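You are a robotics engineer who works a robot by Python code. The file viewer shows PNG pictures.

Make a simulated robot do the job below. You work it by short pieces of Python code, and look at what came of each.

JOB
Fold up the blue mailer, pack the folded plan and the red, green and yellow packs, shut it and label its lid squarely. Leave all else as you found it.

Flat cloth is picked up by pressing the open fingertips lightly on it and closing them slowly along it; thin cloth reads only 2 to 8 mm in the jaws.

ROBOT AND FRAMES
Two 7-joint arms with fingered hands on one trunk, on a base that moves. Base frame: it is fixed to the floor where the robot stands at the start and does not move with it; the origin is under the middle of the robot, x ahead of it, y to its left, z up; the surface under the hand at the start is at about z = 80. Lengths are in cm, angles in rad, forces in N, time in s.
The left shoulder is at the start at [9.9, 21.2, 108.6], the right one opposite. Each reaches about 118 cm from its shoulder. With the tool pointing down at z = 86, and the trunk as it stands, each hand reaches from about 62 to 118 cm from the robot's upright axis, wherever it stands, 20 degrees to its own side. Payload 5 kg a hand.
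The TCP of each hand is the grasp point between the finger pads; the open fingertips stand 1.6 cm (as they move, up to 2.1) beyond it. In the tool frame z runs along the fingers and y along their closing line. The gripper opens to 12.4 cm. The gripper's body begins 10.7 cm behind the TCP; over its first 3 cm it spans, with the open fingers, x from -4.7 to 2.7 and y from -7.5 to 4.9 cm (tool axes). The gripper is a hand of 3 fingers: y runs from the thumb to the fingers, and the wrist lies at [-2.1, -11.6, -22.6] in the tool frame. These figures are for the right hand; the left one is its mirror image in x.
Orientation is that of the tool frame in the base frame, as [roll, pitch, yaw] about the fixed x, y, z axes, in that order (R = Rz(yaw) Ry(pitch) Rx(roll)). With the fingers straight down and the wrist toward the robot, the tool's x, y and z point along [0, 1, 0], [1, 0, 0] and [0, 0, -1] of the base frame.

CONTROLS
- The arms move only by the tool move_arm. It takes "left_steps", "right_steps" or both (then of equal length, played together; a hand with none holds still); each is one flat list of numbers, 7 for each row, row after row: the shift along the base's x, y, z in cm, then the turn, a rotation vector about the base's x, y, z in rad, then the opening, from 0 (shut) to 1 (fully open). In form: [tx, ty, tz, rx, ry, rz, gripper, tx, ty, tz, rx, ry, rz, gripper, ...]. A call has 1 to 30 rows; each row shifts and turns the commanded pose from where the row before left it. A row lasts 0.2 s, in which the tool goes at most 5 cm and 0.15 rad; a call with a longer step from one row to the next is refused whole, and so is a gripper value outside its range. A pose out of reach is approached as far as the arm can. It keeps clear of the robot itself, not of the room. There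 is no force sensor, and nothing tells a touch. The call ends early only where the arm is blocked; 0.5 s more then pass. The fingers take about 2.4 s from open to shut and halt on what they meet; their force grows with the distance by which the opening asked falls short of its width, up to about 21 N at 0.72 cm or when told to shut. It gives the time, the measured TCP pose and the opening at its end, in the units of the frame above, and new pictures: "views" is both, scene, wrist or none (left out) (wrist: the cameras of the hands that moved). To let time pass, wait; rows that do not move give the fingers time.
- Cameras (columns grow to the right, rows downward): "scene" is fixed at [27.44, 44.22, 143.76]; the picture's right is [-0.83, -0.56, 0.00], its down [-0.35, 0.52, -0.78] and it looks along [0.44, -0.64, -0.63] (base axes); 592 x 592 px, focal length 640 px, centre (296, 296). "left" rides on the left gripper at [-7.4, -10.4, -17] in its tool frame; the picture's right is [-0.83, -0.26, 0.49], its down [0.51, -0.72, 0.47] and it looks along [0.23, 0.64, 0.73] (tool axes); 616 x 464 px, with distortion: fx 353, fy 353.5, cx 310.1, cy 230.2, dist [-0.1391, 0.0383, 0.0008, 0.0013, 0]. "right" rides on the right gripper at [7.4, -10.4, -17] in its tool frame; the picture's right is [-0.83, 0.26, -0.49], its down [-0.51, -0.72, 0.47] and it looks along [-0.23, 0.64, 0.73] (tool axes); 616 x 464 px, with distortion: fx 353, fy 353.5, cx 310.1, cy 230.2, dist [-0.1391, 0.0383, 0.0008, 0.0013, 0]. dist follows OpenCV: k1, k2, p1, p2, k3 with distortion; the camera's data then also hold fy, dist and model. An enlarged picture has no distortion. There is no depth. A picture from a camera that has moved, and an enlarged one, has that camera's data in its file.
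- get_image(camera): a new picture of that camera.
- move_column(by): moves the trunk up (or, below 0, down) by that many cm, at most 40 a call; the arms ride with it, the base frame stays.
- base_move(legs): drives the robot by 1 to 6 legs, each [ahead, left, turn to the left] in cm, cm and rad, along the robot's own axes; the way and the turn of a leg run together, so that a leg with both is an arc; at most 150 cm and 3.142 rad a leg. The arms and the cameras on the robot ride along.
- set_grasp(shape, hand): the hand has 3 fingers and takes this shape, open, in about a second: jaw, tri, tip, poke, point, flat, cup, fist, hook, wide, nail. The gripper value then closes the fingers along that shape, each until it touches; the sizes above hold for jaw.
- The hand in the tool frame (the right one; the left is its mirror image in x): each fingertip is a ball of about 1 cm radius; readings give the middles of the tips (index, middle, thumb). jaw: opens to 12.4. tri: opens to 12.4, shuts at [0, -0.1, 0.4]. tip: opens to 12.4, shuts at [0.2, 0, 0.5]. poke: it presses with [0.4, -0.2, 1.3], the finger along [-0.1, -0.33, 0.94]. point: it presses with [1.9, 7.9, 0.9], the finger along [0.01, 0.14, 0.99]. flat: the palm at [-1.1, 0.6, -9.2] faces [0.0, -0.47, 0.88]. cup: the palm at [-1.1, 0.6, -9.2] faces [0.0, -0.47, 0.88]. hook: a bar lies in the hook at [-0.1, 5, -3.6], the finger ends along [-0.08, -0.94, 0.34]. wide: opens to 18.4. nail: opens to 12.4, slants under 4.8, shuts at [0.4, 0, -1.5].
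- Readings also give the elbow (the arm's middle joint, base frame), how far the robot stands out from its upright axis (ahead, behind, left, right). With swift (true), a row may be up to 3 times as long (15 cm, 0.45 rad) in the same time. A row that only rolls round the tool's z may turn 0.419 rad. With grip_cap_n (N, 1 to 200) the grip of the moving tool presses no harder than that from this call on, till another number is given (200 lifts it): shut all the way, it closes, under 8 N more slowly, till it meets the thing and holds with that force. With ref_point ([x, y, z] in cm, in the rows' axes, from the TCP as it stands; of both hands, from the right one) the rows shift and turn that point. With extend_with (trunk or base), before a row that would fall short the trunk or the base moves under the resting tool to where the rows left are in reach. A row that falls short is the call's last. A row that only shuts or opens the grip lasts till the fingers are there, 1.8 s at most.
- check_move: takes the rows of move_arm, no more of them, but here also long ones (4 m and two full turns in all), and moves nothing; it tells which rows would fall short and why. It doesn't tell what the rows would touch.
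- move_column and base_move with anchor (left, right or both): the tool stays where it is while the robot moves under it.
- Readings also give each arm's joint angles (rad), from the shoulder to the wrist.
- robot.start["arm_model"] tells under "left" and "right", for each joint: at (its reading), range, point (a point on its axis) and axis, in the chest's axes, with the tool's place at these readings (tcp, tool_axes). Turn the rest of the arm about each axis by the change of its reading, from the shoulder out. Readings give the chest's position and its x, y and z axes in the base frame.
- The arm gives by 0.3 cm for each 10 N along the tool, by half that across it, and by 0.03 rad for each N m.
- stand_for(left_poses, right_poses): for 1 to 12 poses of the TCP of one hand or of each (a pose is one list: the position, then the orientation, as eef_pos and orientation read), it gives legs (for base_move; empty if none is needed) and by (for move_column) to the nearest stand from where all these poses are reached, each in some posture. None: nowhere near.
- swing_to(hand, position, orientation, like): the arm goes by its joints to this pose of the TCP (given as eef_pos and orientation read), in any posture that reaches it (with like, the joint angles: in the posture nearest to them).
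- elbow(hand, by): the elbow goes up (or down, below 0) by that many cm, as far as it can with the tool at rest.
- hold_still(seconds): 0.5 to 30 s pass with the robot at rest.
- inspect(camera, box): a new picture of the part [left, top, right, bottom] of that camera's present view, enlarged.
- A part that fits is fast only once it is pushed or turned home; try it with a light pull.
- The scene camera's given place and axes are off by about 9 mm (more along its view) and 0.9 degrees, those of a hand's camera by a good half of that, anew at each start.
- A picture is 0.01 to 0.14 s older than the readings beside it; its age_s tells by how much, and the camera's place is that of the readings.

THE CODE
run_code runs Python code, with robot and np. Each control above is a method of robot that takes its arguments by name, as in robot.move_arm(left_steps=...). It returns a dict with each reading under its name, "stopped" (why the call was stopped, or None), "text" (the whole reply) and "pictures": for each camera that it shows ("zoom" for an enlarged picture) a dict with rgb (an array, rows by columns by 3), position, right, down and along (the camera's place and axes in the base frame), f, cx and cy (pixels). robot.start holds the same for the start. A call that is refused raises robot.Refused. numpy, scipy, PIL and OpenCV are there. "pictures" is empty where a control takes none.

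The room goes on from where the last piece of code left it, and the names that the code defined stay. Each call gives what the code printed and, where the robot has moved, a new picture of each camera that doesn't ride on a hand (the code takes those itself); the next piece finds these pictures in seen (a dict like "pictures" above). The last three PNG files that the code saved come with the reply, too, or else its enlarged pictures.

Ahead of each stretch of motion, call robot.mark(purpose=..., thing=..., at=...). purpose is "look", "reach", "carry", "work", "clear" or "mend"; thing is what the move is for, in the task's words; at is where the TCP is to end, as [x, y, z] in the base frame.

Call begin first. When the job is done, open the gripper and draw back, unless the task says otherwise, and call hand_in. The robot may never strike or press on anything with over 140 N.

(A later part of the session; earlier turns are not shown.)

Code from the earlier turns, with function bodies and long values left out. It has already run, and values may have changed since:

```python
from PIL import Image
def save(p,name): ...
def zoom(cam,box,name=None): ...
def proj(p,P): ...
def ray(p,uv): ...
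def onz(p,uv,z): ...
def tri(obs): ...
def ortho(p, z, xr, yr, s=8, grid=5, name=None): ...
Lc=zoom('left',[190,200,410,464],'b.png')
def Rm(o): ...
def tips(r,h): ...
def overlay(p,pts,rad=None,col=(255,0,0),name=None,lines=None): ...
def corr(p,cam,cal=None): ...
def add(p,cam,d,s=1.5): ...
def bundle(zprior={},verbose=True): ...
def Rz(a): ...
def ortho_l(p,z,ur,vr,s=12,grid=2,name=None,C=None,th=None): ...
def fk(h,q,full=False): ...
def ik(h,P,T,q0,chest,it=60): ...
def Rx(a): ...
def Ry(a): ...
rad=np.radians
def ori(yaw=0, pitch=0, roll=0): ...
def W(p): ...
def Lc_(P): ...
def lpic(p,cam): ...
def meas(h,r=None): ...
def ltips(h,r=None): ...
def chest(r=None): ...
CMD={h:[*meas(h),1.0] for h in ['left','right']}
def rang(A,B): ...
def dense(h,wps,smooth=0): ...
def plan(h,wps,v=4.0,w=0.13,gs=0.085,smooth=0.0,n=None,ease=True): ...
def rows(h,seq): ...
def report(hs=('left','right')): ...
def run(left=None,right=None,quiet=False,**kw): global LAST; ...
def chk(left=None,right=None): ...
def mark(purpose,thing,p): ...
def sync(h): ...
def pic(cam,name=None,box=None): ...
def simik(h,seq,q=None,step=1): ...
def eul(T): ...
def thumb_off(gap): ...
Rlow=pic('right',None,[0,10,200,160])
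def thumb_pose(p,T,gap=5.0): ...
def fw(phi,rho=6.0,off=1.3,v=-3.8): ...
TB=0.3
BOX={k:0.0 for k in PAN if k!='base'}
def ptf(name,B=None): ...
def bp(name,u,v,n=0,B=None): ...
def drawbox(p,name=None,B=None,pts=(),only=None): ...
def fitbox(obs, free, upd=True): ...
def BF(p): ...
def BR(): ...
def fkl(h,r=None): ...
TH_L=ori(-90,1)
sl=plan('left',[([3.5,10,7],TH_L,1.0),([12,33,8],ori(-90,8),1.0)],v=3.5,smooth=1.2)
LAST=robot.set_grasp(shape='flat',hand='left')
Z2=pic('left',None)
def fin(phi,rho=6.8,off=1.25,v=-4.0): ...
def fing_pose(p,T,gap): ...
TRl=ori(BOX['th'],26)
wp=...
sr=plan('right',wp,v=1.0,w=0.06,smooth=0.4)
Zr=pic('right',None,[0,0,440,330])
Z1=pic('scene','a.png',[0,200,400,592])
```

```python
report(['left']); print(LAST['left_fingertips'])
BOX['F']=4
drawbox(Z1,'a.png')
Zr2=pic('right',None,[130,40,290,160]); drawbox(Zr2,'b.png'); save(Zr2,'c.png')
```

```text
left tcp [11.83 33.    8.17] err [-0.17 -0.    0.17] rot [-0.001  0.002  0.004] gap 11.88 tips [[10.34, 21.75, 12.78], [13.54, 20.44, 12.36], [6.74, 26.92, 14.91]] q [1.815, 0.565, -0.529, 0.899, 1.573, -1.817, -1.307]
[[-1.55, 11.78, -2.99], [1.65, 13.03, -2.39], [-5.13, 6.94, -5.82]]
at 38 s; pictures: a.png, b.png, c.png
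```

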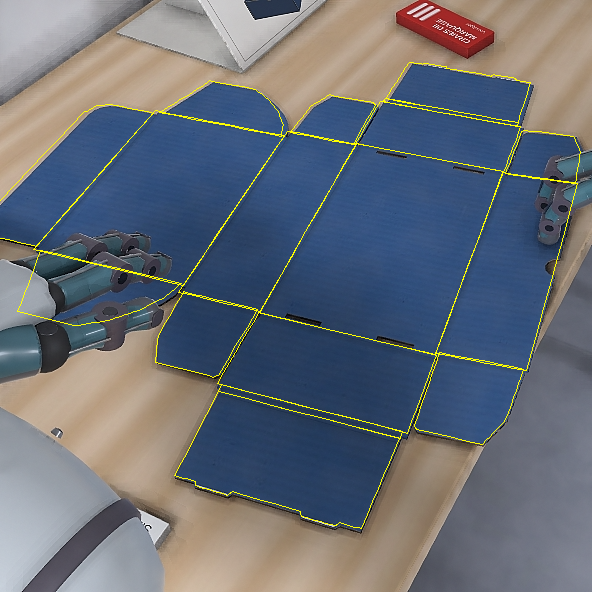

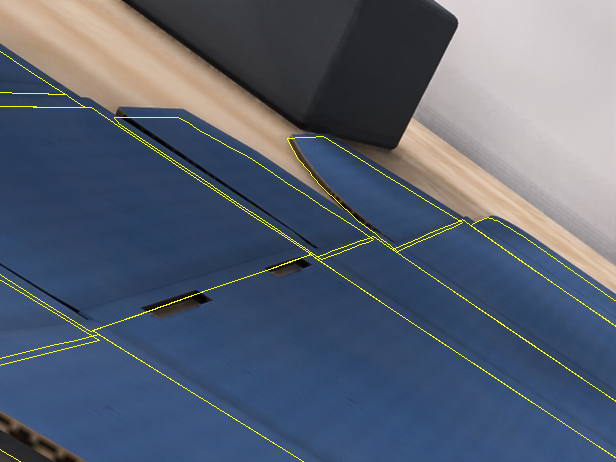

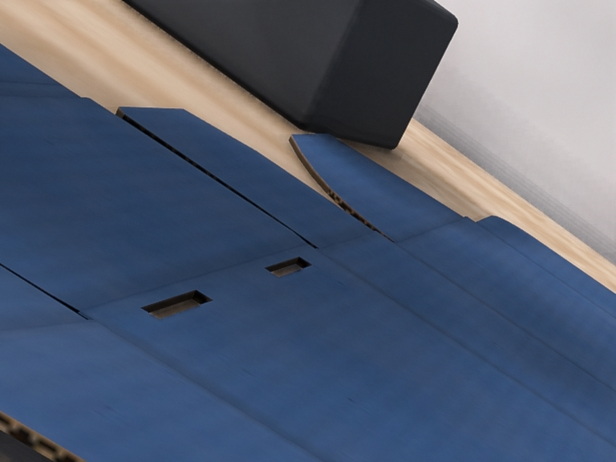

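```python
FT={'i':np.array([-1.55,11.78,-2.99]),'m':np.array([1.65,13.03,-2.39]),'t':np.array([-5.13,6.94,-5.82])}
def flatpose(pth,T): return (np.array(pth,float)-T@FT['t'],T,1.0)
for yaw,pt in [(-80,15),(-75,12)]:
    TF=ori(yaw,pt); print(yaw,pt,{k:(TF@(v-FT['t'])).round(1) for k,v in FT.items()},'wrist',(TF@(np.array([2.1,-11.6,-22.6])-FT['t'])).round(1),'cam',(TF@(np.array([-7.4,-10.4,-17])-FT['t'])).round(1))
    s=plan('left',[flatpose([12,29,7],TF),flatpose([12,28,3.4],TF),flatpose([12.5,9.5,3.4],TF),flatpose([9.3,9.5,6.2],TF),flatpose([3.4,9.5,4.2],TF)],v=4)
    simik('left',s,step=3); chk(s,None)
# dispenser corners
print('disp near-top-left',tri([(lpic(Rlow,'right') if False else Rlow,(301,116)),(Zr,(249,4))]))
print('disp near-top-right',tri([(Zr,(337,66)),(lpic(Lc,'left'),(388,211))]))
print('bottom near right',tri([(Zr,(314,119)),(lpic(Lc,'left'),(433,184))]))
```

```text
-80 15 {'i': array([ 4.5, -4.7, -1.5]), 'm': array([ 7.9, -5.5, -1.7]), 't': array([0., 0., 0.])} wrist [ 3.3 23.2 11.4] cam [-5.6 19.   6.3]
0 [12.5 33.3  6.9] [ 1.87  0.62 -0.74  0.86  1.74 -1.71 -1.34] 0.0 0.0 elbow [-29.  47.  18.]
3 [16.1 34.3 -2.8] [ 1.81  0.57 -0.74  0.65  1.8  -1.54 -1.46] 0.0 0.0 elbow [-29.  45.  15.]
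6 [16.4 24.4 -4. ] [ 1.73  0.52 -0.73  0.83  1.75 -1.44 -1.31] 0.0 0.0 elbow [-29.  43.  12.]
9 [15.1 15.5 -2.7] [ 1.7   0.49 -0.75  1.01  1.7  -1.35 -1.14] 0.0 0.0 elbow [-29.  42.  10.]
12 [ 7.5 15.5 -3.2] [ 1.57  0.63 -0.74  1.34  1.72 -1.28 -1.  ] 0.0 0.0 elbow [-34.  48.   7.]
every row is in reach
left fingertips at the last pose, as now bent (base frame): [[71.3, -1.2, 82.9], [74.8, -1.5, 82.7], [66.4, 3.0, 84.4]]
-75 12 {'i': array([ 4.8, -4.2, -1.8]), 'm': array([ 8.3, -4.7, -2.1]), 't': array([0., 0., 0.])} wrist [ 1.4 22.8 12.6] cam [-7.2 18.   7.3]
0 [12.5 33.4  6.8] [ 1.86  0.63 -0.73  0.88  1.74 -1.7  -1.32] 0.0 0.0 elbow [-29.  47.  18.]
3 [15.5 34.6 -3.7] [ 1.75  0.63 -0.75  0.81  1.76 -1.45 -1.32] 0.0 0.0 elbow [-31.  47.  13.]
6 [15.8 22.8 -3.7] [ 1.7   0.56 -0.76  0.98  1.69 -1.35 -1.14] 0.0 0.0 elbow [-30.  45.  11.]
9 [11.9 16.2 -1.3] [ 1.66  0.6  -0.78  1.24  1.66 -1.28 -0.94] 0.0 0.0 elbow [-31.  46.  10.]
11 [ 6.9 16.2 -2.9] [ 1.57  0.68 -0.78  1.42  1.66 -1.23 -0.87] 0.0 0.0 elbow [-35.  49.   8.]
every row is in reach
left fingertips at the last pose, as now bent (base frame): [[71.6, -0.7, 82.6], [75.1, -0.7, 82.3], [66.4, 3.0, 84.4]]
disp near-top-left (array([20.03389722, 31.58087841,  7.41517795]), [0.028187754724074712, 0.028187754724075437])
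disp near-top-right (array([22.75056352, 23.60520433,  7.63504683]), [1.9377023686061445, 1.9377023686061507])
bottom near right (array([25.42327239, 22.9081626 ,  0.64070416]), [0.5349272889621705, 0.5349272889621706])
at 38 s; pictures: scene
```

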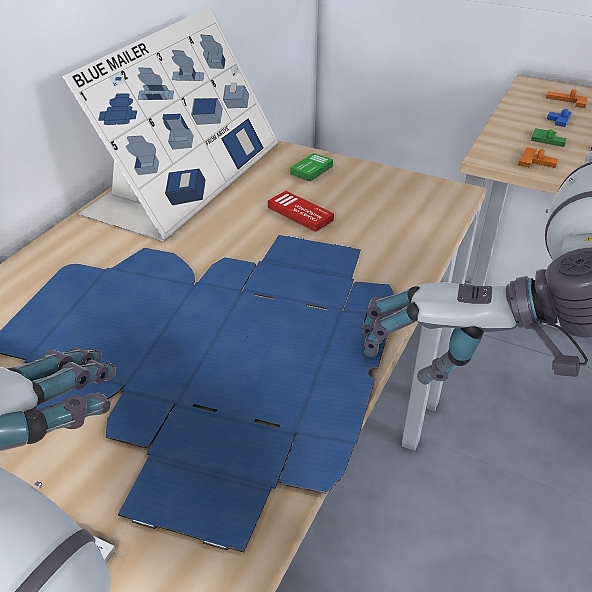

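```python
Rd=pic('right','a.png',[140,0,280,105]); Sd=pic('scene','b.png',[0,330,110,440])
LcL=lpic(Lc,'left'); 
I=Image.fromarray(Lc['rgb'][20:280,230:460]).resize((920,1040),Image.BICUBIC); I.save('c.png')
```

```text
at 38 s; pictures: a.png, b.png, c.png
```

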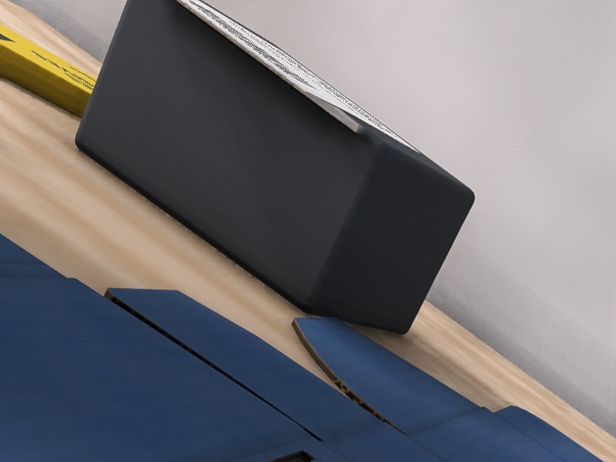

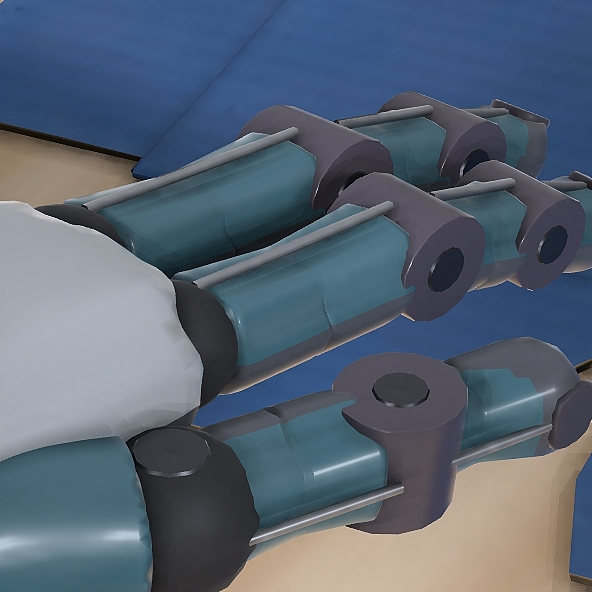

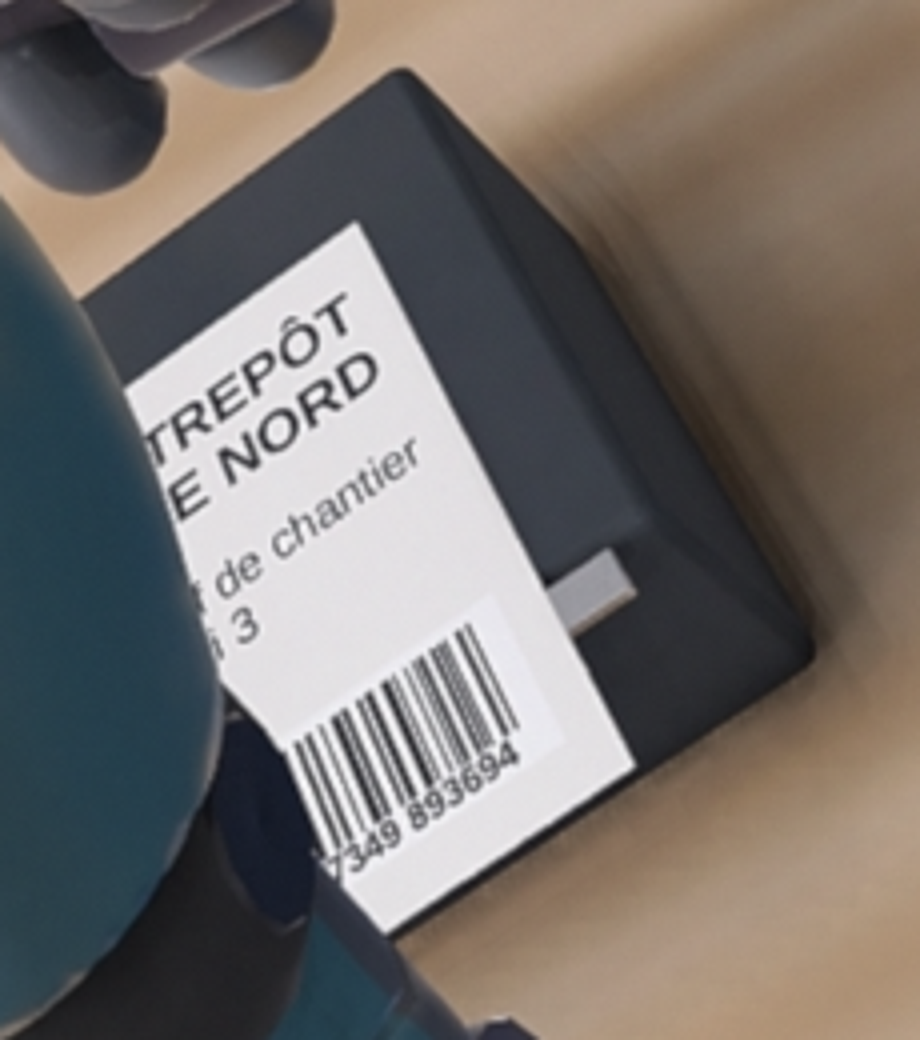

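```python
def wallpt(phi,rho,v,off=0):
    a=rad(phi); return np.array([-8-rho*np.cos(a)+off*np.sin(a),v,0.15+rho*np.sin(a)+off*np.cos(a)])
TP=ori(BOX['th'],38)
PPin=BF(wallpt(51,5.6,6.0))
wp=[fing_pose(BF(fin(20)),TRl,6.5),fing_pose(BF(fin(42,6.5,1.4,-3.5)),ori(BOX['th'],30),6.0),(BF(wallpt(51,5.8,-1.0)),TP,4.6/12.4),(PPin,TP,3.0/12.4)]
sr=plan('right',wp,v=2.2,w=0.1,smooth=0.6); sr+=[(PPin,TP,0.0)]
TF=ori(-76,14)
sl=plan('left',[flatpose([10.0,29.5,8.5],TF)],n=len(sr)-1); sl.append(sl[-1])
mark('reach','blue mailer front wall',PPin)
run(sl,sr)
BOX['F']=51
Zr=pic('right',None); drawbox(Zr,'b.png',pts=ltips('right')); Z1=pic('scene',None,[0,200,440,592]); drawbox(Z1,'a.png'); pic('left','c.png')
```

```text
left tcp [13.5  35.92  1.33] err [-0.18  0.01  0.15] rot [ 0.006 -0.002 -0.002] gap 11.88 tips [[14.56, 25.12, 7.01], [17.99, 24.57, 6.73], [9.79, 29.47, 8.61]] q [1.679, 0.614, -0.466, 0.915, 1.602, -1.599, -1.253]
right tcp [-9.2   4.19  4.69] err [0.08 0.11 0.1 ] rot [ 0.004 -0.007 -0.007] gap 0.14 tips [[-8.86, 5.51, 4.43], [-8.58, 2.76, 4.63], [-10.25, 4.27, 3.44]] q [1.876, 0.627, -1.599, 2.325, -0.086, -1.529, 1.541]
at 42 s; pictures: scene, b.png, a.png, c.png
```

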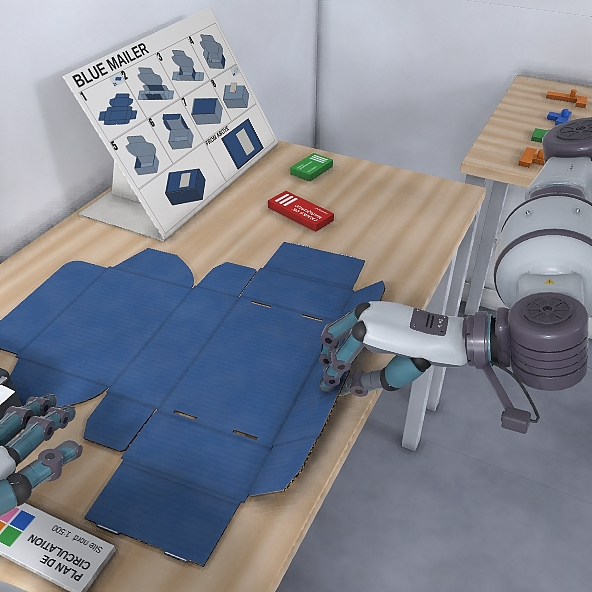

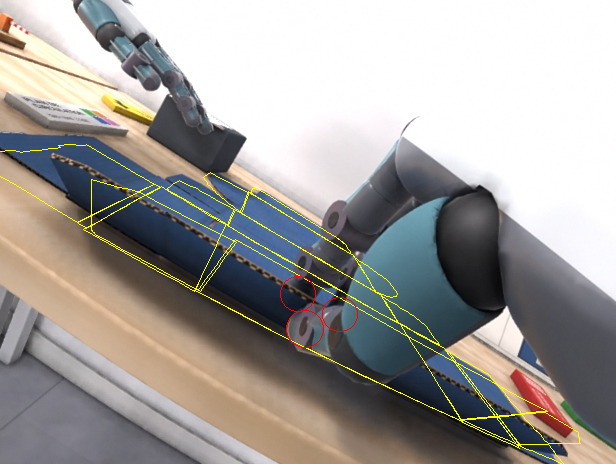

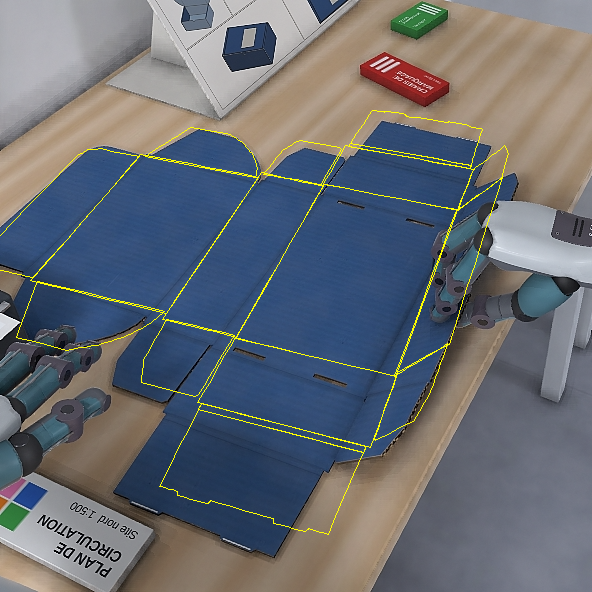

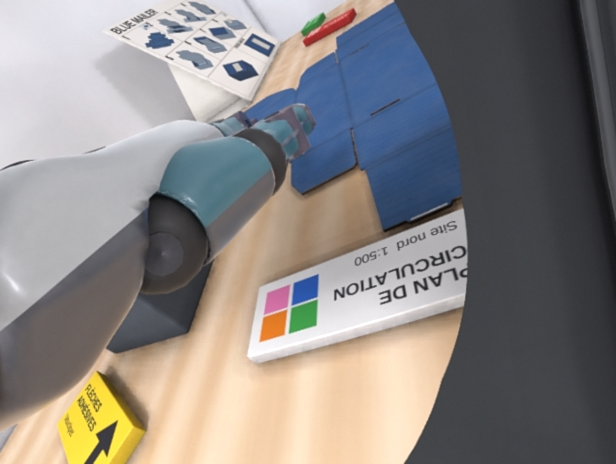

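```python
obs=[(Z1,'dR',28.2,-18.17,0,(198,128)),(Z1,'lid',31.4,-11.25,0,(146,156)),(Z1,'eBR',14.0,-19.6,0,(302,148)),(Z1,'iR',7.35,-28.52,0,(382,121)),(Z1,'iR',-7.35,-28.52,0,(491,145)),(Z1,'eBL',14.0,19.6,0,(112,385)),(Z1,'iL',7.35,28.52,0,(113,492)),(Z1,'iL',-7.35,28.52,0,(275,556)),(Z1,'base',8.1,12.2,0,(210,345)),(Z1,'base',-2.6,11.48,0,(316,373)),(Z1,'base',5.86,-11.95,0,(338,201)),(Z1,'eFL',-13.95,19.6,0,(381,454)),(Zr,'eFL',-13.95,19.6,0,(52,153))]
fitbox(obs,['u','v','th','F'])
drawbox(Z1,'a.png'); drawbox(Zr,'b.png',pts=ltips('right'))
print([( (t-bp('F',0,0))@ptf('F')[0]).round(2) for t in ltips('right')])
print(bp('dL',28.2,18.17),bp('iL',7.35,28.85))
pic('scene','c.png',[300,290,420,410])
```

```text
{'u': 3.47, 'v': 2.65, 'th': 5.33, 'F': 42.51} res [[0.0, 0.0], [-1.0, -3.0], [2.0, -1.0], [-1.0, -1.0], [-0.0, 0.0], [-0.0, 0.0], [1.0, 0.0], [0.0, 0.0], [1.0, 0.0], [-0.0, -0.0], [-0.0, -2.0], [-2.0, -1.0], [-2.0, -0.0]]
[array([-13.99,   3.99,   0.45]), array([-14.11,   1.24,   0.61]), array([-14.42,   2.89,  -1.29])]
[29.85878931 23.35862398  0.08681395] [ 8.10685643 32.05565315  0.08681395]
at 42 s; pictures: a.png, b.png, c.png
```

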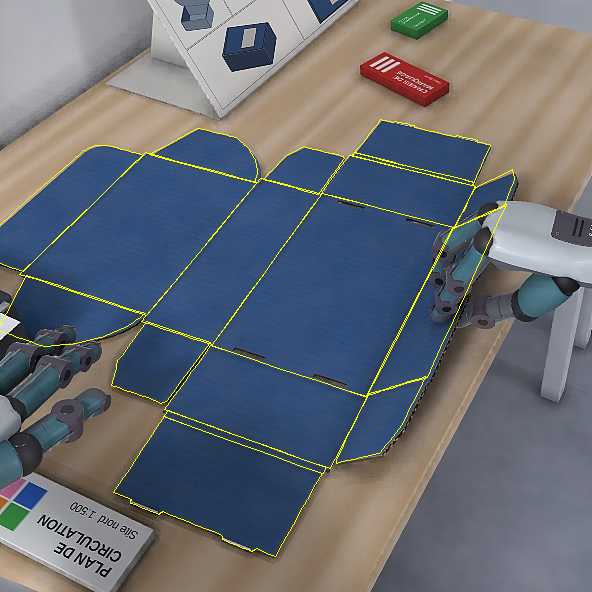

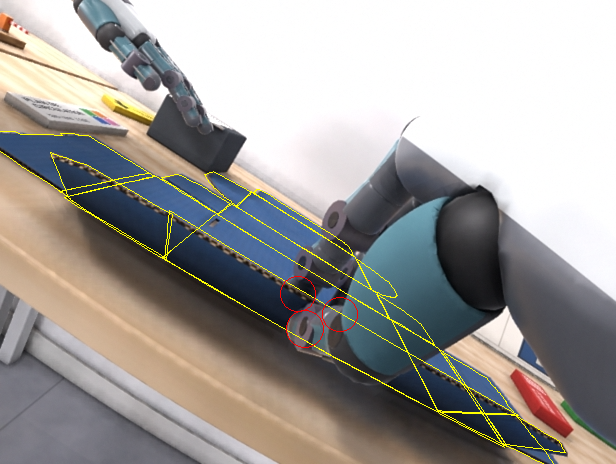

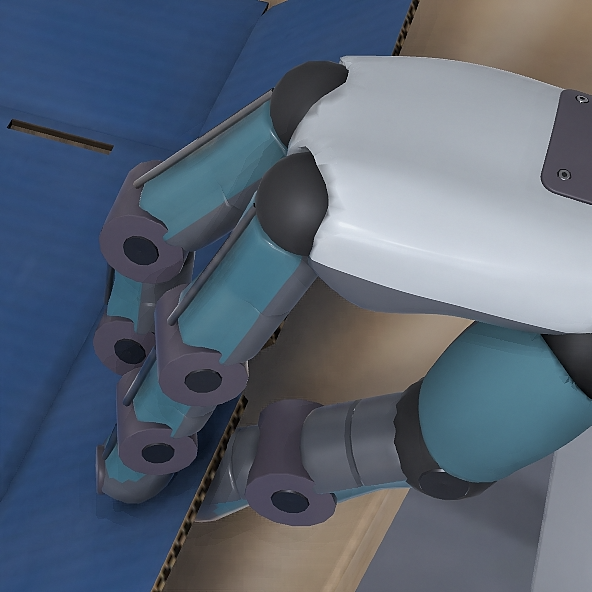

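```python
def boxpose(u,v,th,roll=0,pv=-12.25,z=0.09):
    R=Rz(rad(th))@Rx(rad(roll)); h=np.array([0,pv,-TB]); t=np.array([u,v,z])+Rz(rad(th))@(h-Rx(rad(roll))@h)
    return R,t
def relpose(h):
    R,t=ptf('base'); return R.T@(CMD[h][0]-t),R.T@CMD[h][1]
def carry(rel,bpz,g): R,t=bpz; return (R@rel[0]+t,R@rel[1],g)
REL=relpose('right')
wp=[carry(REL,boxpose(2.6,1.9,4.2,3),0),carry(REL,boxpose(1.0,0.7,1.5,9),0),carry(REL,boxpose(0,0,0,13),0)]
sr=plan('right',wp,v=1.0,w=0.035,smooth=0.6); print(len(sr)); chk(None,sr)
mark('work','blue mailer',sr[-1][0])
run(None,sr)
R_,t_=boxpose(0,0,0,13); BOX.update(u=t_[0],v=t_[1],z=t_[2],th=0,rx=13,oR=13,eBR=13,dR=13,oL=-13)
Zr=pic('right',None,[0,60,400,360]); drawbox(Zr,'b.png'); Z1=pic('scene',None,[0,200,440,592]); drawbox(Z1,'a.png'); Zl=pic('left',None,[220,0,480,260]); drawbox(Zl,'c.png')
```

```text
9
every row is in reach
right fingertips at the last pose, as now bent (base frame): [[52.0, -6.0, 88.0], [52.4, -8.7, 87.5], [50.6, -7.0, 86.8]]
right tcp [-12.54   1.18   7.95] err [0.03 0.03 0.14] rot [-0.003 -0.002 -0.   ] gap 0.02 tips [[-12.4, 2.2, 7.84], [-11.9, -0.29, 7.59], [-13.58, 1.39, 6.72]] q [1.813, 0.703, -1.515, 2.452, -0.108, -1.602, 1.703]
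at 45 s; pictures: scene, b.png, a.png, c.png
```

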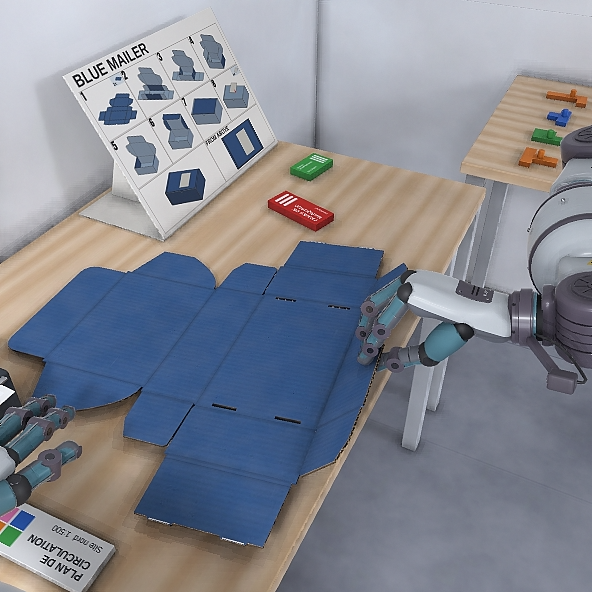

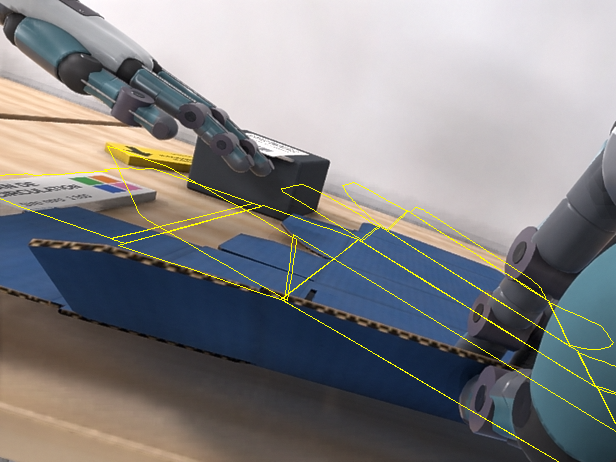

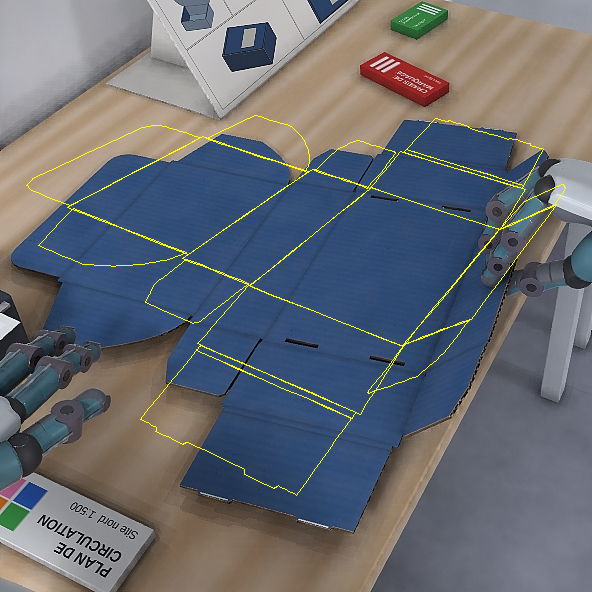

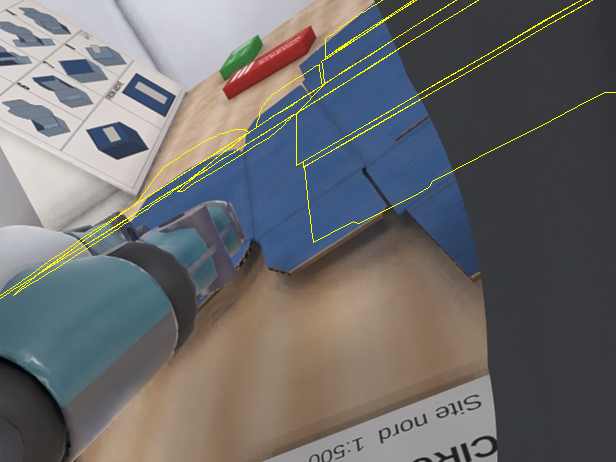

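```python
BOX.update(u=0,v=1,z=2,th=7,rx=0,ry=8,oR=0,eBR=0,dR=0,oL=0,B=0)
obs=[(Z1,'dR',28.2,-18.17,0,(223,131)),(Z1,'dR',22.65,-18.17,0,(267,141)),(Z1,'lid',31.4,-11.25,0,(177,162)),(Z1,'lid',31.4,11.25,0,(58,279)),(Z1,'eBR',14.0,-19.6,0,(331,149)),(Z1,'iR',7.35,-28.52,0,(404,120)),(Z1,'iR',-7.35,-28.52,0,(517,132)),(Z1,'eBL',14.0,19.6,0,(166,382)),(Z1,'eBL',8.7,19.6,0,(222,396)),(Z1,'iL',7.35,28.52,0,(181,486)),(Z1,'iL',-7.35,28.52,0,(357,531)),(Z1,'base',8.1,12.2,0,(261,340)),(Z1,'base',8.1,-12.2,0,(354,190)),(Z1,'base',-2.6,11.48,0,(373,356)),(Z1,'base',-5.8,11.47,0,(405,362)),(Z1,'base',5.86,-11.95,0,(373,196)),(Z1,'base',-2.55,-11.95,0,(443,206)),(Z1,'eFL',-13.95,19.6,0,(450,417)),(Zr,'eFL',-13.95,19.6,0,(31,241)),(Z1,'lid',16,11.3,0,(192,317)),
(Zr,'eBL',8.7,19.6,0,(218,245)),(Zr,'eBL',14.0,19.6,0,(242,234)),(Zr,'dL',22.65,18.17,0,(284,219)),(Zl,'eBL',14.0,19.6,0,(288,272)),(Zl,'eBL',8.7,19.6,0,(385,215)),(Zl,'base',8.1,12.2,0,(365,168)),(Zl,'iL',7.35,28.52,0,(472,278)),(Zr,'oL',8.08,20.1,0,(191,250))]
fitbox(obs,['u','v','z','th','rx','ry','F','B','lid','oL','oR'])
drawbox(Z1,'a.png'); drawbox(Zr,'b.png',pts=ltips('right')); drawbox(Zl,'c.png')
print([( (t-bp('F',0,0))@ptf('F')[0]).round(2) for t in ltips('right')])
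for k,q in [('base',(-8,12)),('base',(-8,-12)),('base',(8,12)),('base',(8,-12)),('lid',(16,11)),('lid',(31,11)),('iL',(7,28.5)),('iL',(-7,28.5))]: print(k,q,bp(k,*q).round(1))
```

```text
{'u': -0.55, 'v': 0.37, 'z': 1.65, 'th': 8.15, 'rx': 2.81, 'ry': 5.29, 'F': 44.37, 'B': 4.84, 'lid': -0.67, 'oL': -0.18, 'oR': 1.22} res [[1.0, 4.0], [-4.0, 1.0], [-4.0, -3.0], [-0.0, -1.0], [1.0, -0.0], [1.0, -0.0], [1.0, 0.0], [-1.0, -2.0], [-3.0, -0.0], [-1.0, -2.0], [-4.0, -1.0], [1.0, -1.0], [1.0, 2.0], [-1.0, -1.0], [0.0, -1.0], [-0.0, -0.0], [0.0, 0.0], [-2.0, -2.0], [-0.0, 1.0], [0.0, -5.0], [-3.0, 4.0], [-4.0, -0.0], [-4.0, 3.0], [2.0, -1.0], [-1.0, -0.0], [1.0, -2.0], [2.0, 1.0], [14.0, -1.0]]
[array([-14.38,   3.79,   0.7 ]), array([-14.2 ,   1.25,   0.73]), array([-14.39,   3.1 ,  -0.98])]
base (-8, 12) [-10.1  11.1   3. ]
base (-8, -12) [ -6.7 -12.7   1.8]
base (8, 12) [ 5.6 13.4  1.5]
base (8, -12) [  9.  -10.3   0.3]
lid (16, 11) [13.7 13.5  1.4]
lid (31, 11) [28.5 15.7  1.1]
iL (7, 28.5) [ 2.3 29.6  2.4]
iL (-7, 28.5) [-11.5  27.5   3.6]
at 45 s; pictures: a.png, b.png, c.png
```

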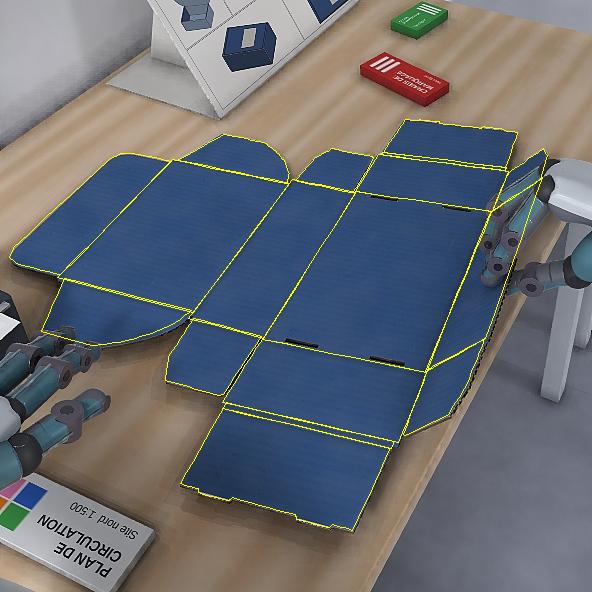

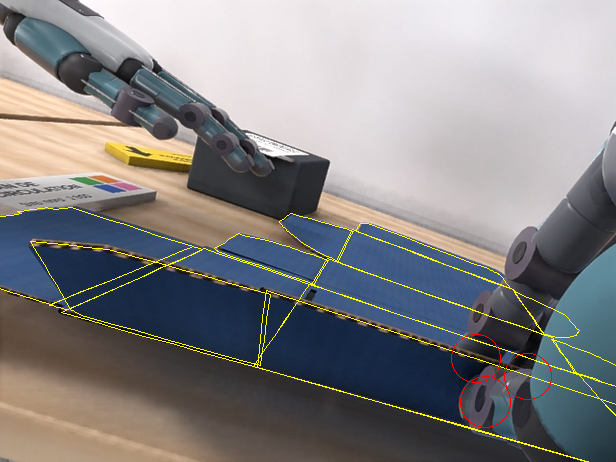

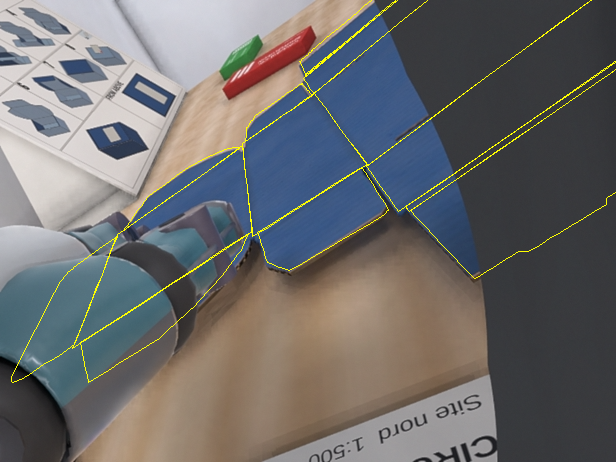

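```python
p,T,_=CMD['right']
sr=plan('right',[(p+[0.6,-0.8,3.8],Rx(rad(7))@T,0)],v=1.0,w=0.035)
mark('work','blue mailer',sr[-1][0])
run(None,sr)
Zr=pic('right',None,[0,60,400,360]); drawbox(Zr,'b.png'); Z1=pic('scene',None,[0,200,440,592]); save(Z1,'a.png'); Zl=pic('left',None,[220,0,480,260]); save(Zl,'c.png')
```

```text
right tcp [-11.93   0.33  11.71] err [ 0.04 -0.02  0.1 ] rot [ 0. -0. -0.] gap 0.11 tips [[-11.66, 1.06, 11.73], [-11.25, -1.1, 11.19], [-13.0, 0.58, 10.56]] q [1.824, 0.749, -1.431, 2.477, -0.047, -1.546, 1.778]
at 47 s; pictures: scene, b.png, a.png, c.png
```

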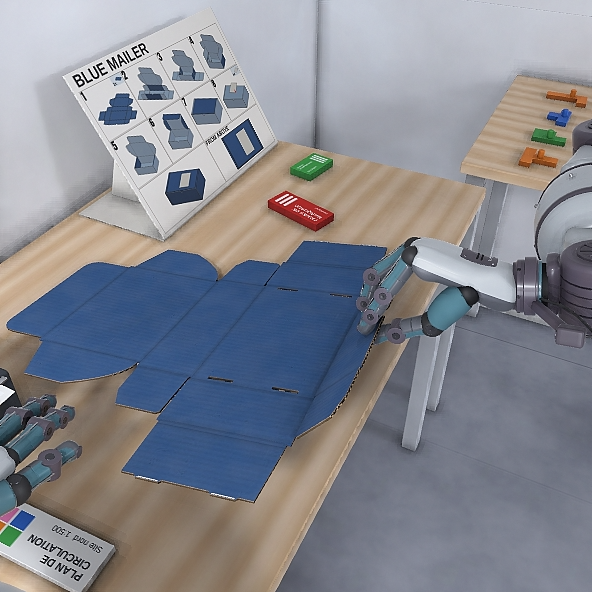

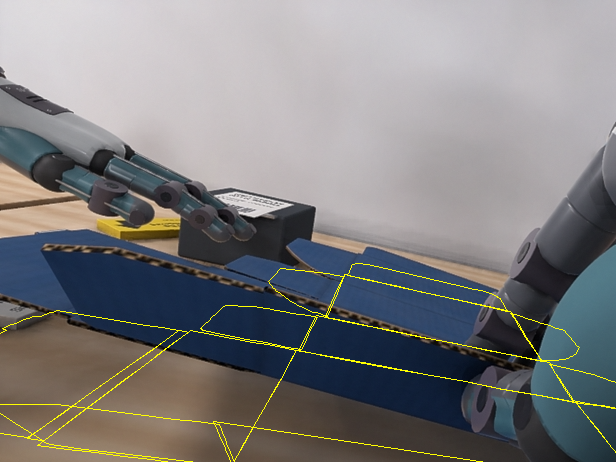

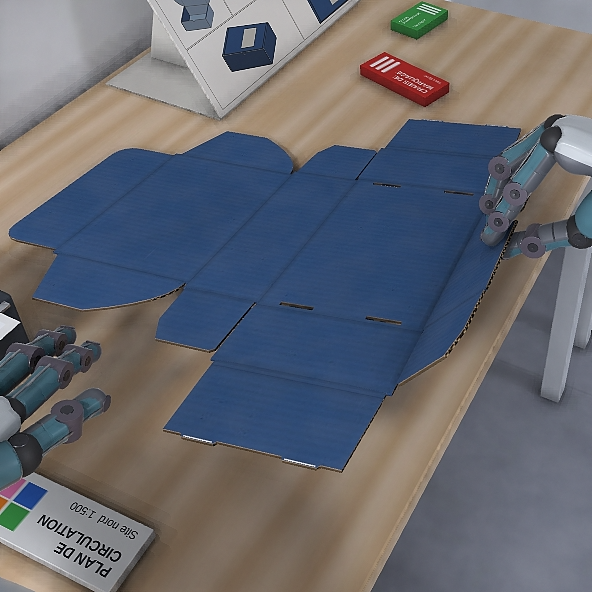

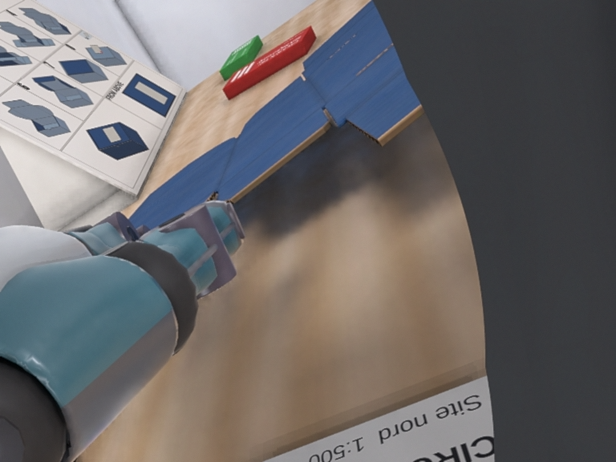

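```python
obs=[(Z1,'dR',28.2,-18.17,0,(228,131)),(Z1,'dR',22.65,-18.17,0,(269,139)),(Z1,'lid',31.4,-11.25,0,(181,154)),(Z1,'lid',31.4,11.25,0,(53,250)),(Z1,'eBR',14.0,-19.6,0,(334,146)),(Z1,'iR',7.35,-28.52,0,(410,120)),(Z1,'iR',-7.35,-28.52,0,(520,128)),(Z1,'eBL',14.0,19.6,0,(154,338)),(Z1,'eBL',8.7,19.6,0,(210,349)),(Z1,'iL',7.35,28.52,0,(163,430)),(Z1,'iL',-7.35,28.52,0,(343,469)),(Z1,'base',8.1,12.2,0,(255,302)),(Z1,'base',8.1,-12.2,0,(356,179)),(Z1,'base',-2.6,11.48,0,(367,317)),(Z1,'base',-5.8,11.47,0,(403,321)),(Z1,'base',5.86,-11.95,0,(374,183)),(Z1,'base',-2.55,-11.95,0,(444,191)),(Z1,'eFL',-13.95,19.6,0,(445,355)),(Zr,'eFL',-13.95,19.6,0,(42,246)),(Z1,'lid',16,11.3,0,(185,285)),(Z1,'dL',28.2,18.17,0,(32,298)),
(Zr,'eBL',14.0,19.6,0,(249,254)),(Zr,'dL',28.2,18.17,0,(299,239)),(Zl,'eBL',8.7,19.6,0,(329,121)),(Zl,'iL',7.35,28.52,0,(381,140))]
fitbox(obs,['u','v','z','th','rx','ry','F','B','lid','oL','oR'])
drawbox(Z1,'a.png'); drawbox(Zr,'b.png',pts=ltips('right')); drawbox(Zl,'c.png')
print([( (t-bp('F',0,0))@ptf('F')[0]).round(2) for t in ltips('right')])
for k,q in [('base',(-8,12)),('base',(-8,-12)),('base',(8,12)),('base',(8,-12)),('eBL',(8.7,19.6)),('eBL',(14,19.6)),('lid',(16,11)),('lid',(18,3)),('lid',(31,11)),('T',(38,10)),('T',(38,-10)),('dL',(28,18)),('iL',(7,28.5)),('iL',(-7,28.5)),('iR',(7,-28.5))]: print(k,q,bp(k,*q).round(1))
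```

```text
{'u': -0.29, 'v': -0.05, 'z': 4.89, 'th': 6.73, 'rx': 9.09, 'ry': 7.54, 'F': 43.67, 'B': 2.66, 'lid': 1.0, 'oL': -0.82, 'oR': 1.78} res [[0.0, 3.0], [-2.0, 1.0], [-4.0, -0.0], [1.0, 0.0], [1.0, -1.0], [-0.0, -1.0], [2.0, 1.0], [1.0, -1.0], [-1.0, 1.0], [0.0, -2.0], [-1.0, 1.0], [1.0, -1.0], [1.0, 1.0], [1.0, -2.0], [-1.0, -1.0], [0.0, -0.0], [1.0, -1.0], [-1.0, -0.0], [-0.0, 0.0], [2.0, -5.0], [0.0, -2.0], [-5.0, 2.0], [-3.0, -1.0], [-5.0, 4.0], [2.0, -1.0]]
[array([-14.27,   3.48,   0.77]), array([-14.03,   1.24,   0.78]), array([-14.28,   2.98,  -1.  ])]
base (-8, 12) [-9.5 10.6  7.8]
base (-8, -12) [ -6.8 -12.9   4. ]
base (8, 12) [ 6.2 12.8  5.7]
base (8, -12) [  9.  -10.7   2. ]
eBL (8.7, 19.6) [ 6.  20.4  6.9]
eBL (14, 19.6) [11.2 21.   6.4]
lid (16, 11) [14.2 12.9  4.9]
lid (18, 3) [17.1  5.3  3.5]
lid (31, 11) [29.  14.8  3.9]
T (38, 10) [36.1 14.7  3.3]
T (38, -10) [38.4 -4.9  0.1]
dL (28, 18) [25.3 21.3  5.2]
iL (7, 28.5) [ 3.3 28.9  8.3]
iL (-7, 28.5) [-10.5  27.   10.1]
iR (7, -28.5) [ 10.  -27.1  -0. ]
at 47 s; pictures: a.png, b.png, c.png
```

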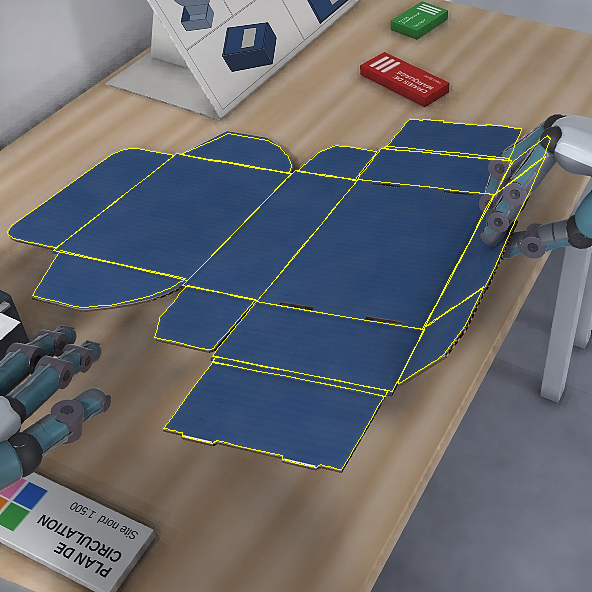

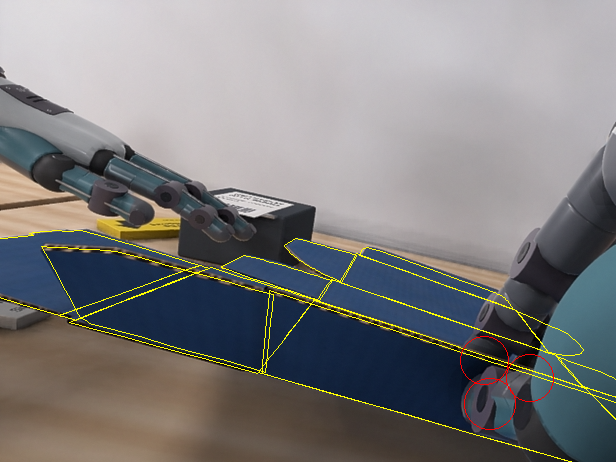

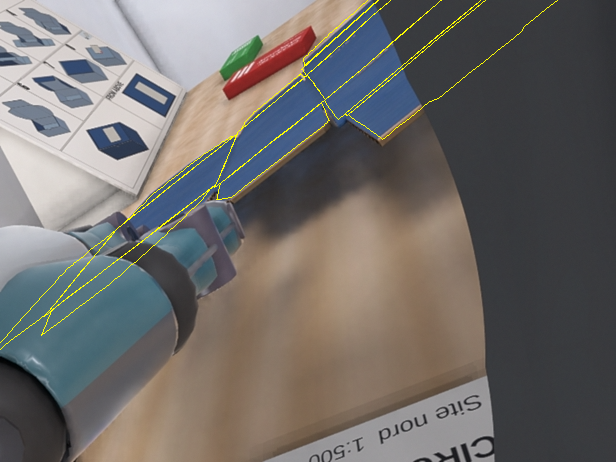

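```python
def B2(u,v,z,B=None):
    B=B or BOX; p=Rz(rad(B['th']))@np.array([u,v,0.])+[B['u'],B['v'],0]; p[2]=z; return p
TF=ori(-78,18); print({k:(TF@(v-FT['t'])).round(1) for k,v in FT.items()})
zt=1.5-(TF@(FT['m']-FT['t']))[2]+0.05
sl=plan('left',[flatpose(B2(14.3,27.5,4.2),TF),flatpose(B2(14.3,24.5,zt),TF),flatpose(B2(14.5,10.0,zt),TF)],v=2.5,smooth=0.6)
p,T,_=CMD['right']; sr=plan('right',[(p+[0.2,0,1.0],T,0)],n=4)
chk(sl,sr+[sr[-1]]*(len(sl)-4))
mark('reach','blue mailer back wall',sl[-1][0])
run(sl,sr)
Zr=pic('right',None,[0,60,400,360]); save(Zr,'b.png'); Z1=pic('scene',None,[0,200,440,592]); drawbox(Z1,'a.png',pts=ltips('left')); Zl=pic('left','c.png')
```

```text
{'i': array([ 4.6, -4.6, -1.2]), 'm': array([ 8.1, -5.3, -1.4]), 't': array([0., 0., 0.])}
every row is in reach
left fingertips at the last pose, as now bent (base frame): [[80.7, 2.2, 81.9], [84.2, 2.0, 81.7], [75.6, 6.2, 83.1]]
right fingertips at the last pose, as now bent (base frame): [[52.8, -7.3, 92.7], [53.5, -9.4, 92.2], [51.5, -8.0, 91.6]]
left tcp [16.77 17.38 -4.53] err [-0.18  0.03  0.22] rot [ 0.006  0.002 -0.001] gap 11.88 tips [[17.4, 6.96, 1.89], [20.7, 6.09, 1.7], [12.77, 11.57, 3.12]] q [1.635, 0.403, -0.508, 0.918, 1.548, -1.431, -1.21]
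right tcp [-11.85   0.33  12.64] err [-0.08 -0.02  0.03] rot [ 0.    -0.001 -0.005] gap 0.1 tips [[-11.57, 1.06, 12.66], [-11.3, -1.15, 12.11], [-13.01, 0.6, 11.56]] q [1.845, 0.749, -1.426, 2.478, -0.024, -1.553, 1.78]
at 49 s; pictures: scene, b.png, a.png, c.png
```

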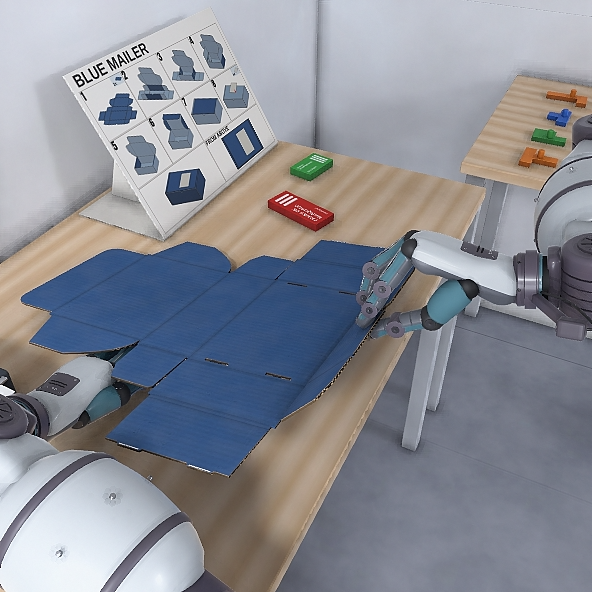

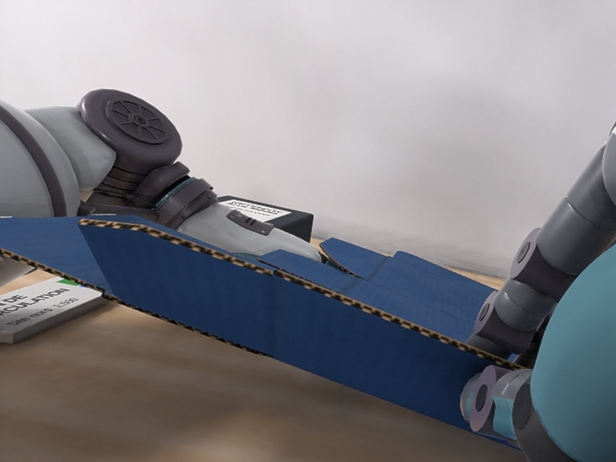

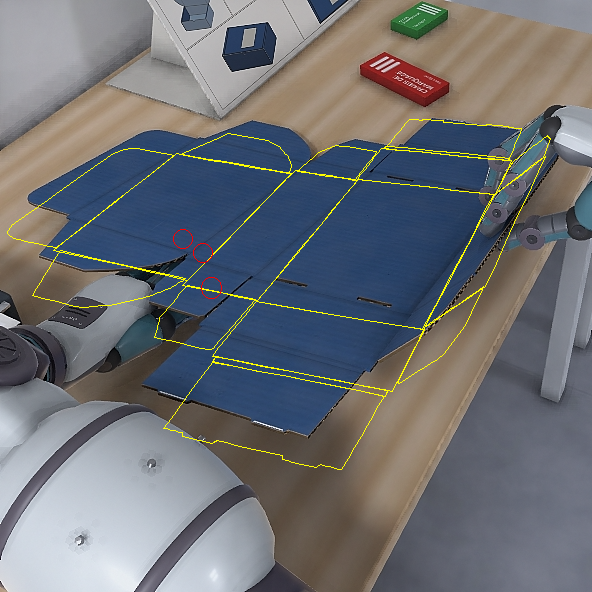

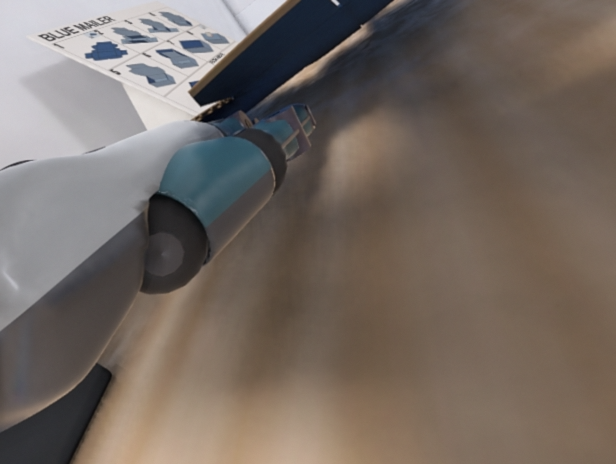

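```python
obs=[(Z1,'dR',28.2,-18.17,0,(252,121)),(Z1,'dR',22.65,-18.17,0,(294,132)),(Z1,'lid',31.4,-11.25,0,(204,138)),(Z1,'lid',31.4,11.25,0,(67,214)),(Z1,'eBR',14.0,-19.6,0,(356,139)),(Z1,'iR',7.35,-28.52,0,(431,120)),(Z1,'eBL',14.0,19.6,0,(151,304)),(Z1,'eBL',8.7,19.6,0,(201,317)),(Z1,'iL',7.35,28.52,0,(143,385)),(Z1,'iL',-7.35,28.52,0,(308,436)),(Z1,'base',8.1,12.2,0,(252,277)),(Z1,'base',8.1,-12.2,0,(371,171)),(Z1,'base',-2.6,11.48,0,(360,297)),(Z1,'base',-5.8,11.47,0,(392,303)),(Z1,'base',5.86,-11.95,0,(388,176)),(Zr,'eFL',-13.95,19.6,0,(78,221)),(Z1,'lid',16,11.3,0,(186,255)),(Z1,'dL',28.2,18.17,0,(39,255)),
(Zr,'dL',28.2,18.17,0,(332,236))]
fitbox(obs,['u','v','z','th','rx','ry','F','B','lid','oL','oR'])
drawbox(Z1,'a.png'); drawbox(Zr,'b.png',pts=ltips('right')); drawbox(Zl,'c.png')
print('right tips on F',[( (t-bp('F',0,0))@ptf('F')[0]).round(2) for t in ltips('right')])
print('left tips on B',[( (t-bp('B',0,0))@ptf('B')[0]).round(2) for t in ltips('left')])
for k,q in [('base',(-8,12)),('base',(-8,-12)),('base',(8,12)),('base',(8,-12)),('eBL',(8.7,19.6)),('eBL',(14,19.6)),('lid',(16,11)),('lid',(18,3)),('lid',(31,11)),('T',(38,10)),('T',(38,-10)),('dL',(28,18)),('iL',(7,28.5)),('iL',(-7,28.5)),('iR',(7,-28.5))]: print(k,q,bp(k,*q).round(1))
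print('left cam',Zl['position'].round(1))
```

```text
{'u': -0.28, 'v': -0.86, 'z': 5.79, 'th': 1.19, 'rx': 11.15, 'ry': 8.07, 'F': 43.64, 'B': 1.38, 'lid': 4.17, 'oL': -0.58, 'oR': 1.74} res [[1.0, 1.0], [-4.0, -1.0], [-4.0, -2.0], [-0.0, 0.0], [0.0, 2.0], [2.0, -0.0], [-2.0, -0.0], [-2.0, 1.0], [-1.0, 0.0], [0.0, 0.0], [1.0, -1.0], [1.0, 1.0], [-0.0, -1.0], [1.0, 0.0], [0.0, -0.0], [0.0, 0.0], [3.0, -1.0], [0.0, -1.0], [-2.0, 2.0]]
right tips on F [array([-14.24,   3.44,   0.57]), array([-14.02,   1.16,   0.67]), array([-14.36,   2.8 ,  -1.18])]
left tips on B [array([18.34,  6.55, -2.97]), array([21.6 ,  5.6 , -2.59]), array([13.8 , 11.41, -3.2 ])]
base (-8, 12) [-8.4 10.5  9.2]
base (-8, -12) [ -8.  -13.    4.6]
base (8, 12) [ 7.4 11.3  7. ]
base (8, -12) [  7.9 -12.2   2.4]
eBL (8.7, 19.6) [ 7.9 18.8  8.4]
eBL (14, 19.6) [13.2 19.   7.8]
lid (16, 11) [15.3 10.7  5.9]
lid (18, 3) [17.5  2.9  4.3]
lid (31, 11) [30.3 11.1  5.3]
T (38, 10) [37.3 10.3  4.8]
T (38, -10) [37.7 -9.3  0.9]
dL (28, 18) [27.2 17.9  6.7]
iL (7, 28.5) [ 6.  27.5 10.2]
iL (-7, 28.5) [-7.8 26.8 12.1]
iR (7, -28.5) [  7.3 -28.6  -0.2]
left cam [ 6.4 31.1  8.7]
at 49 s; pictures: a.png, b.png, c.png
```

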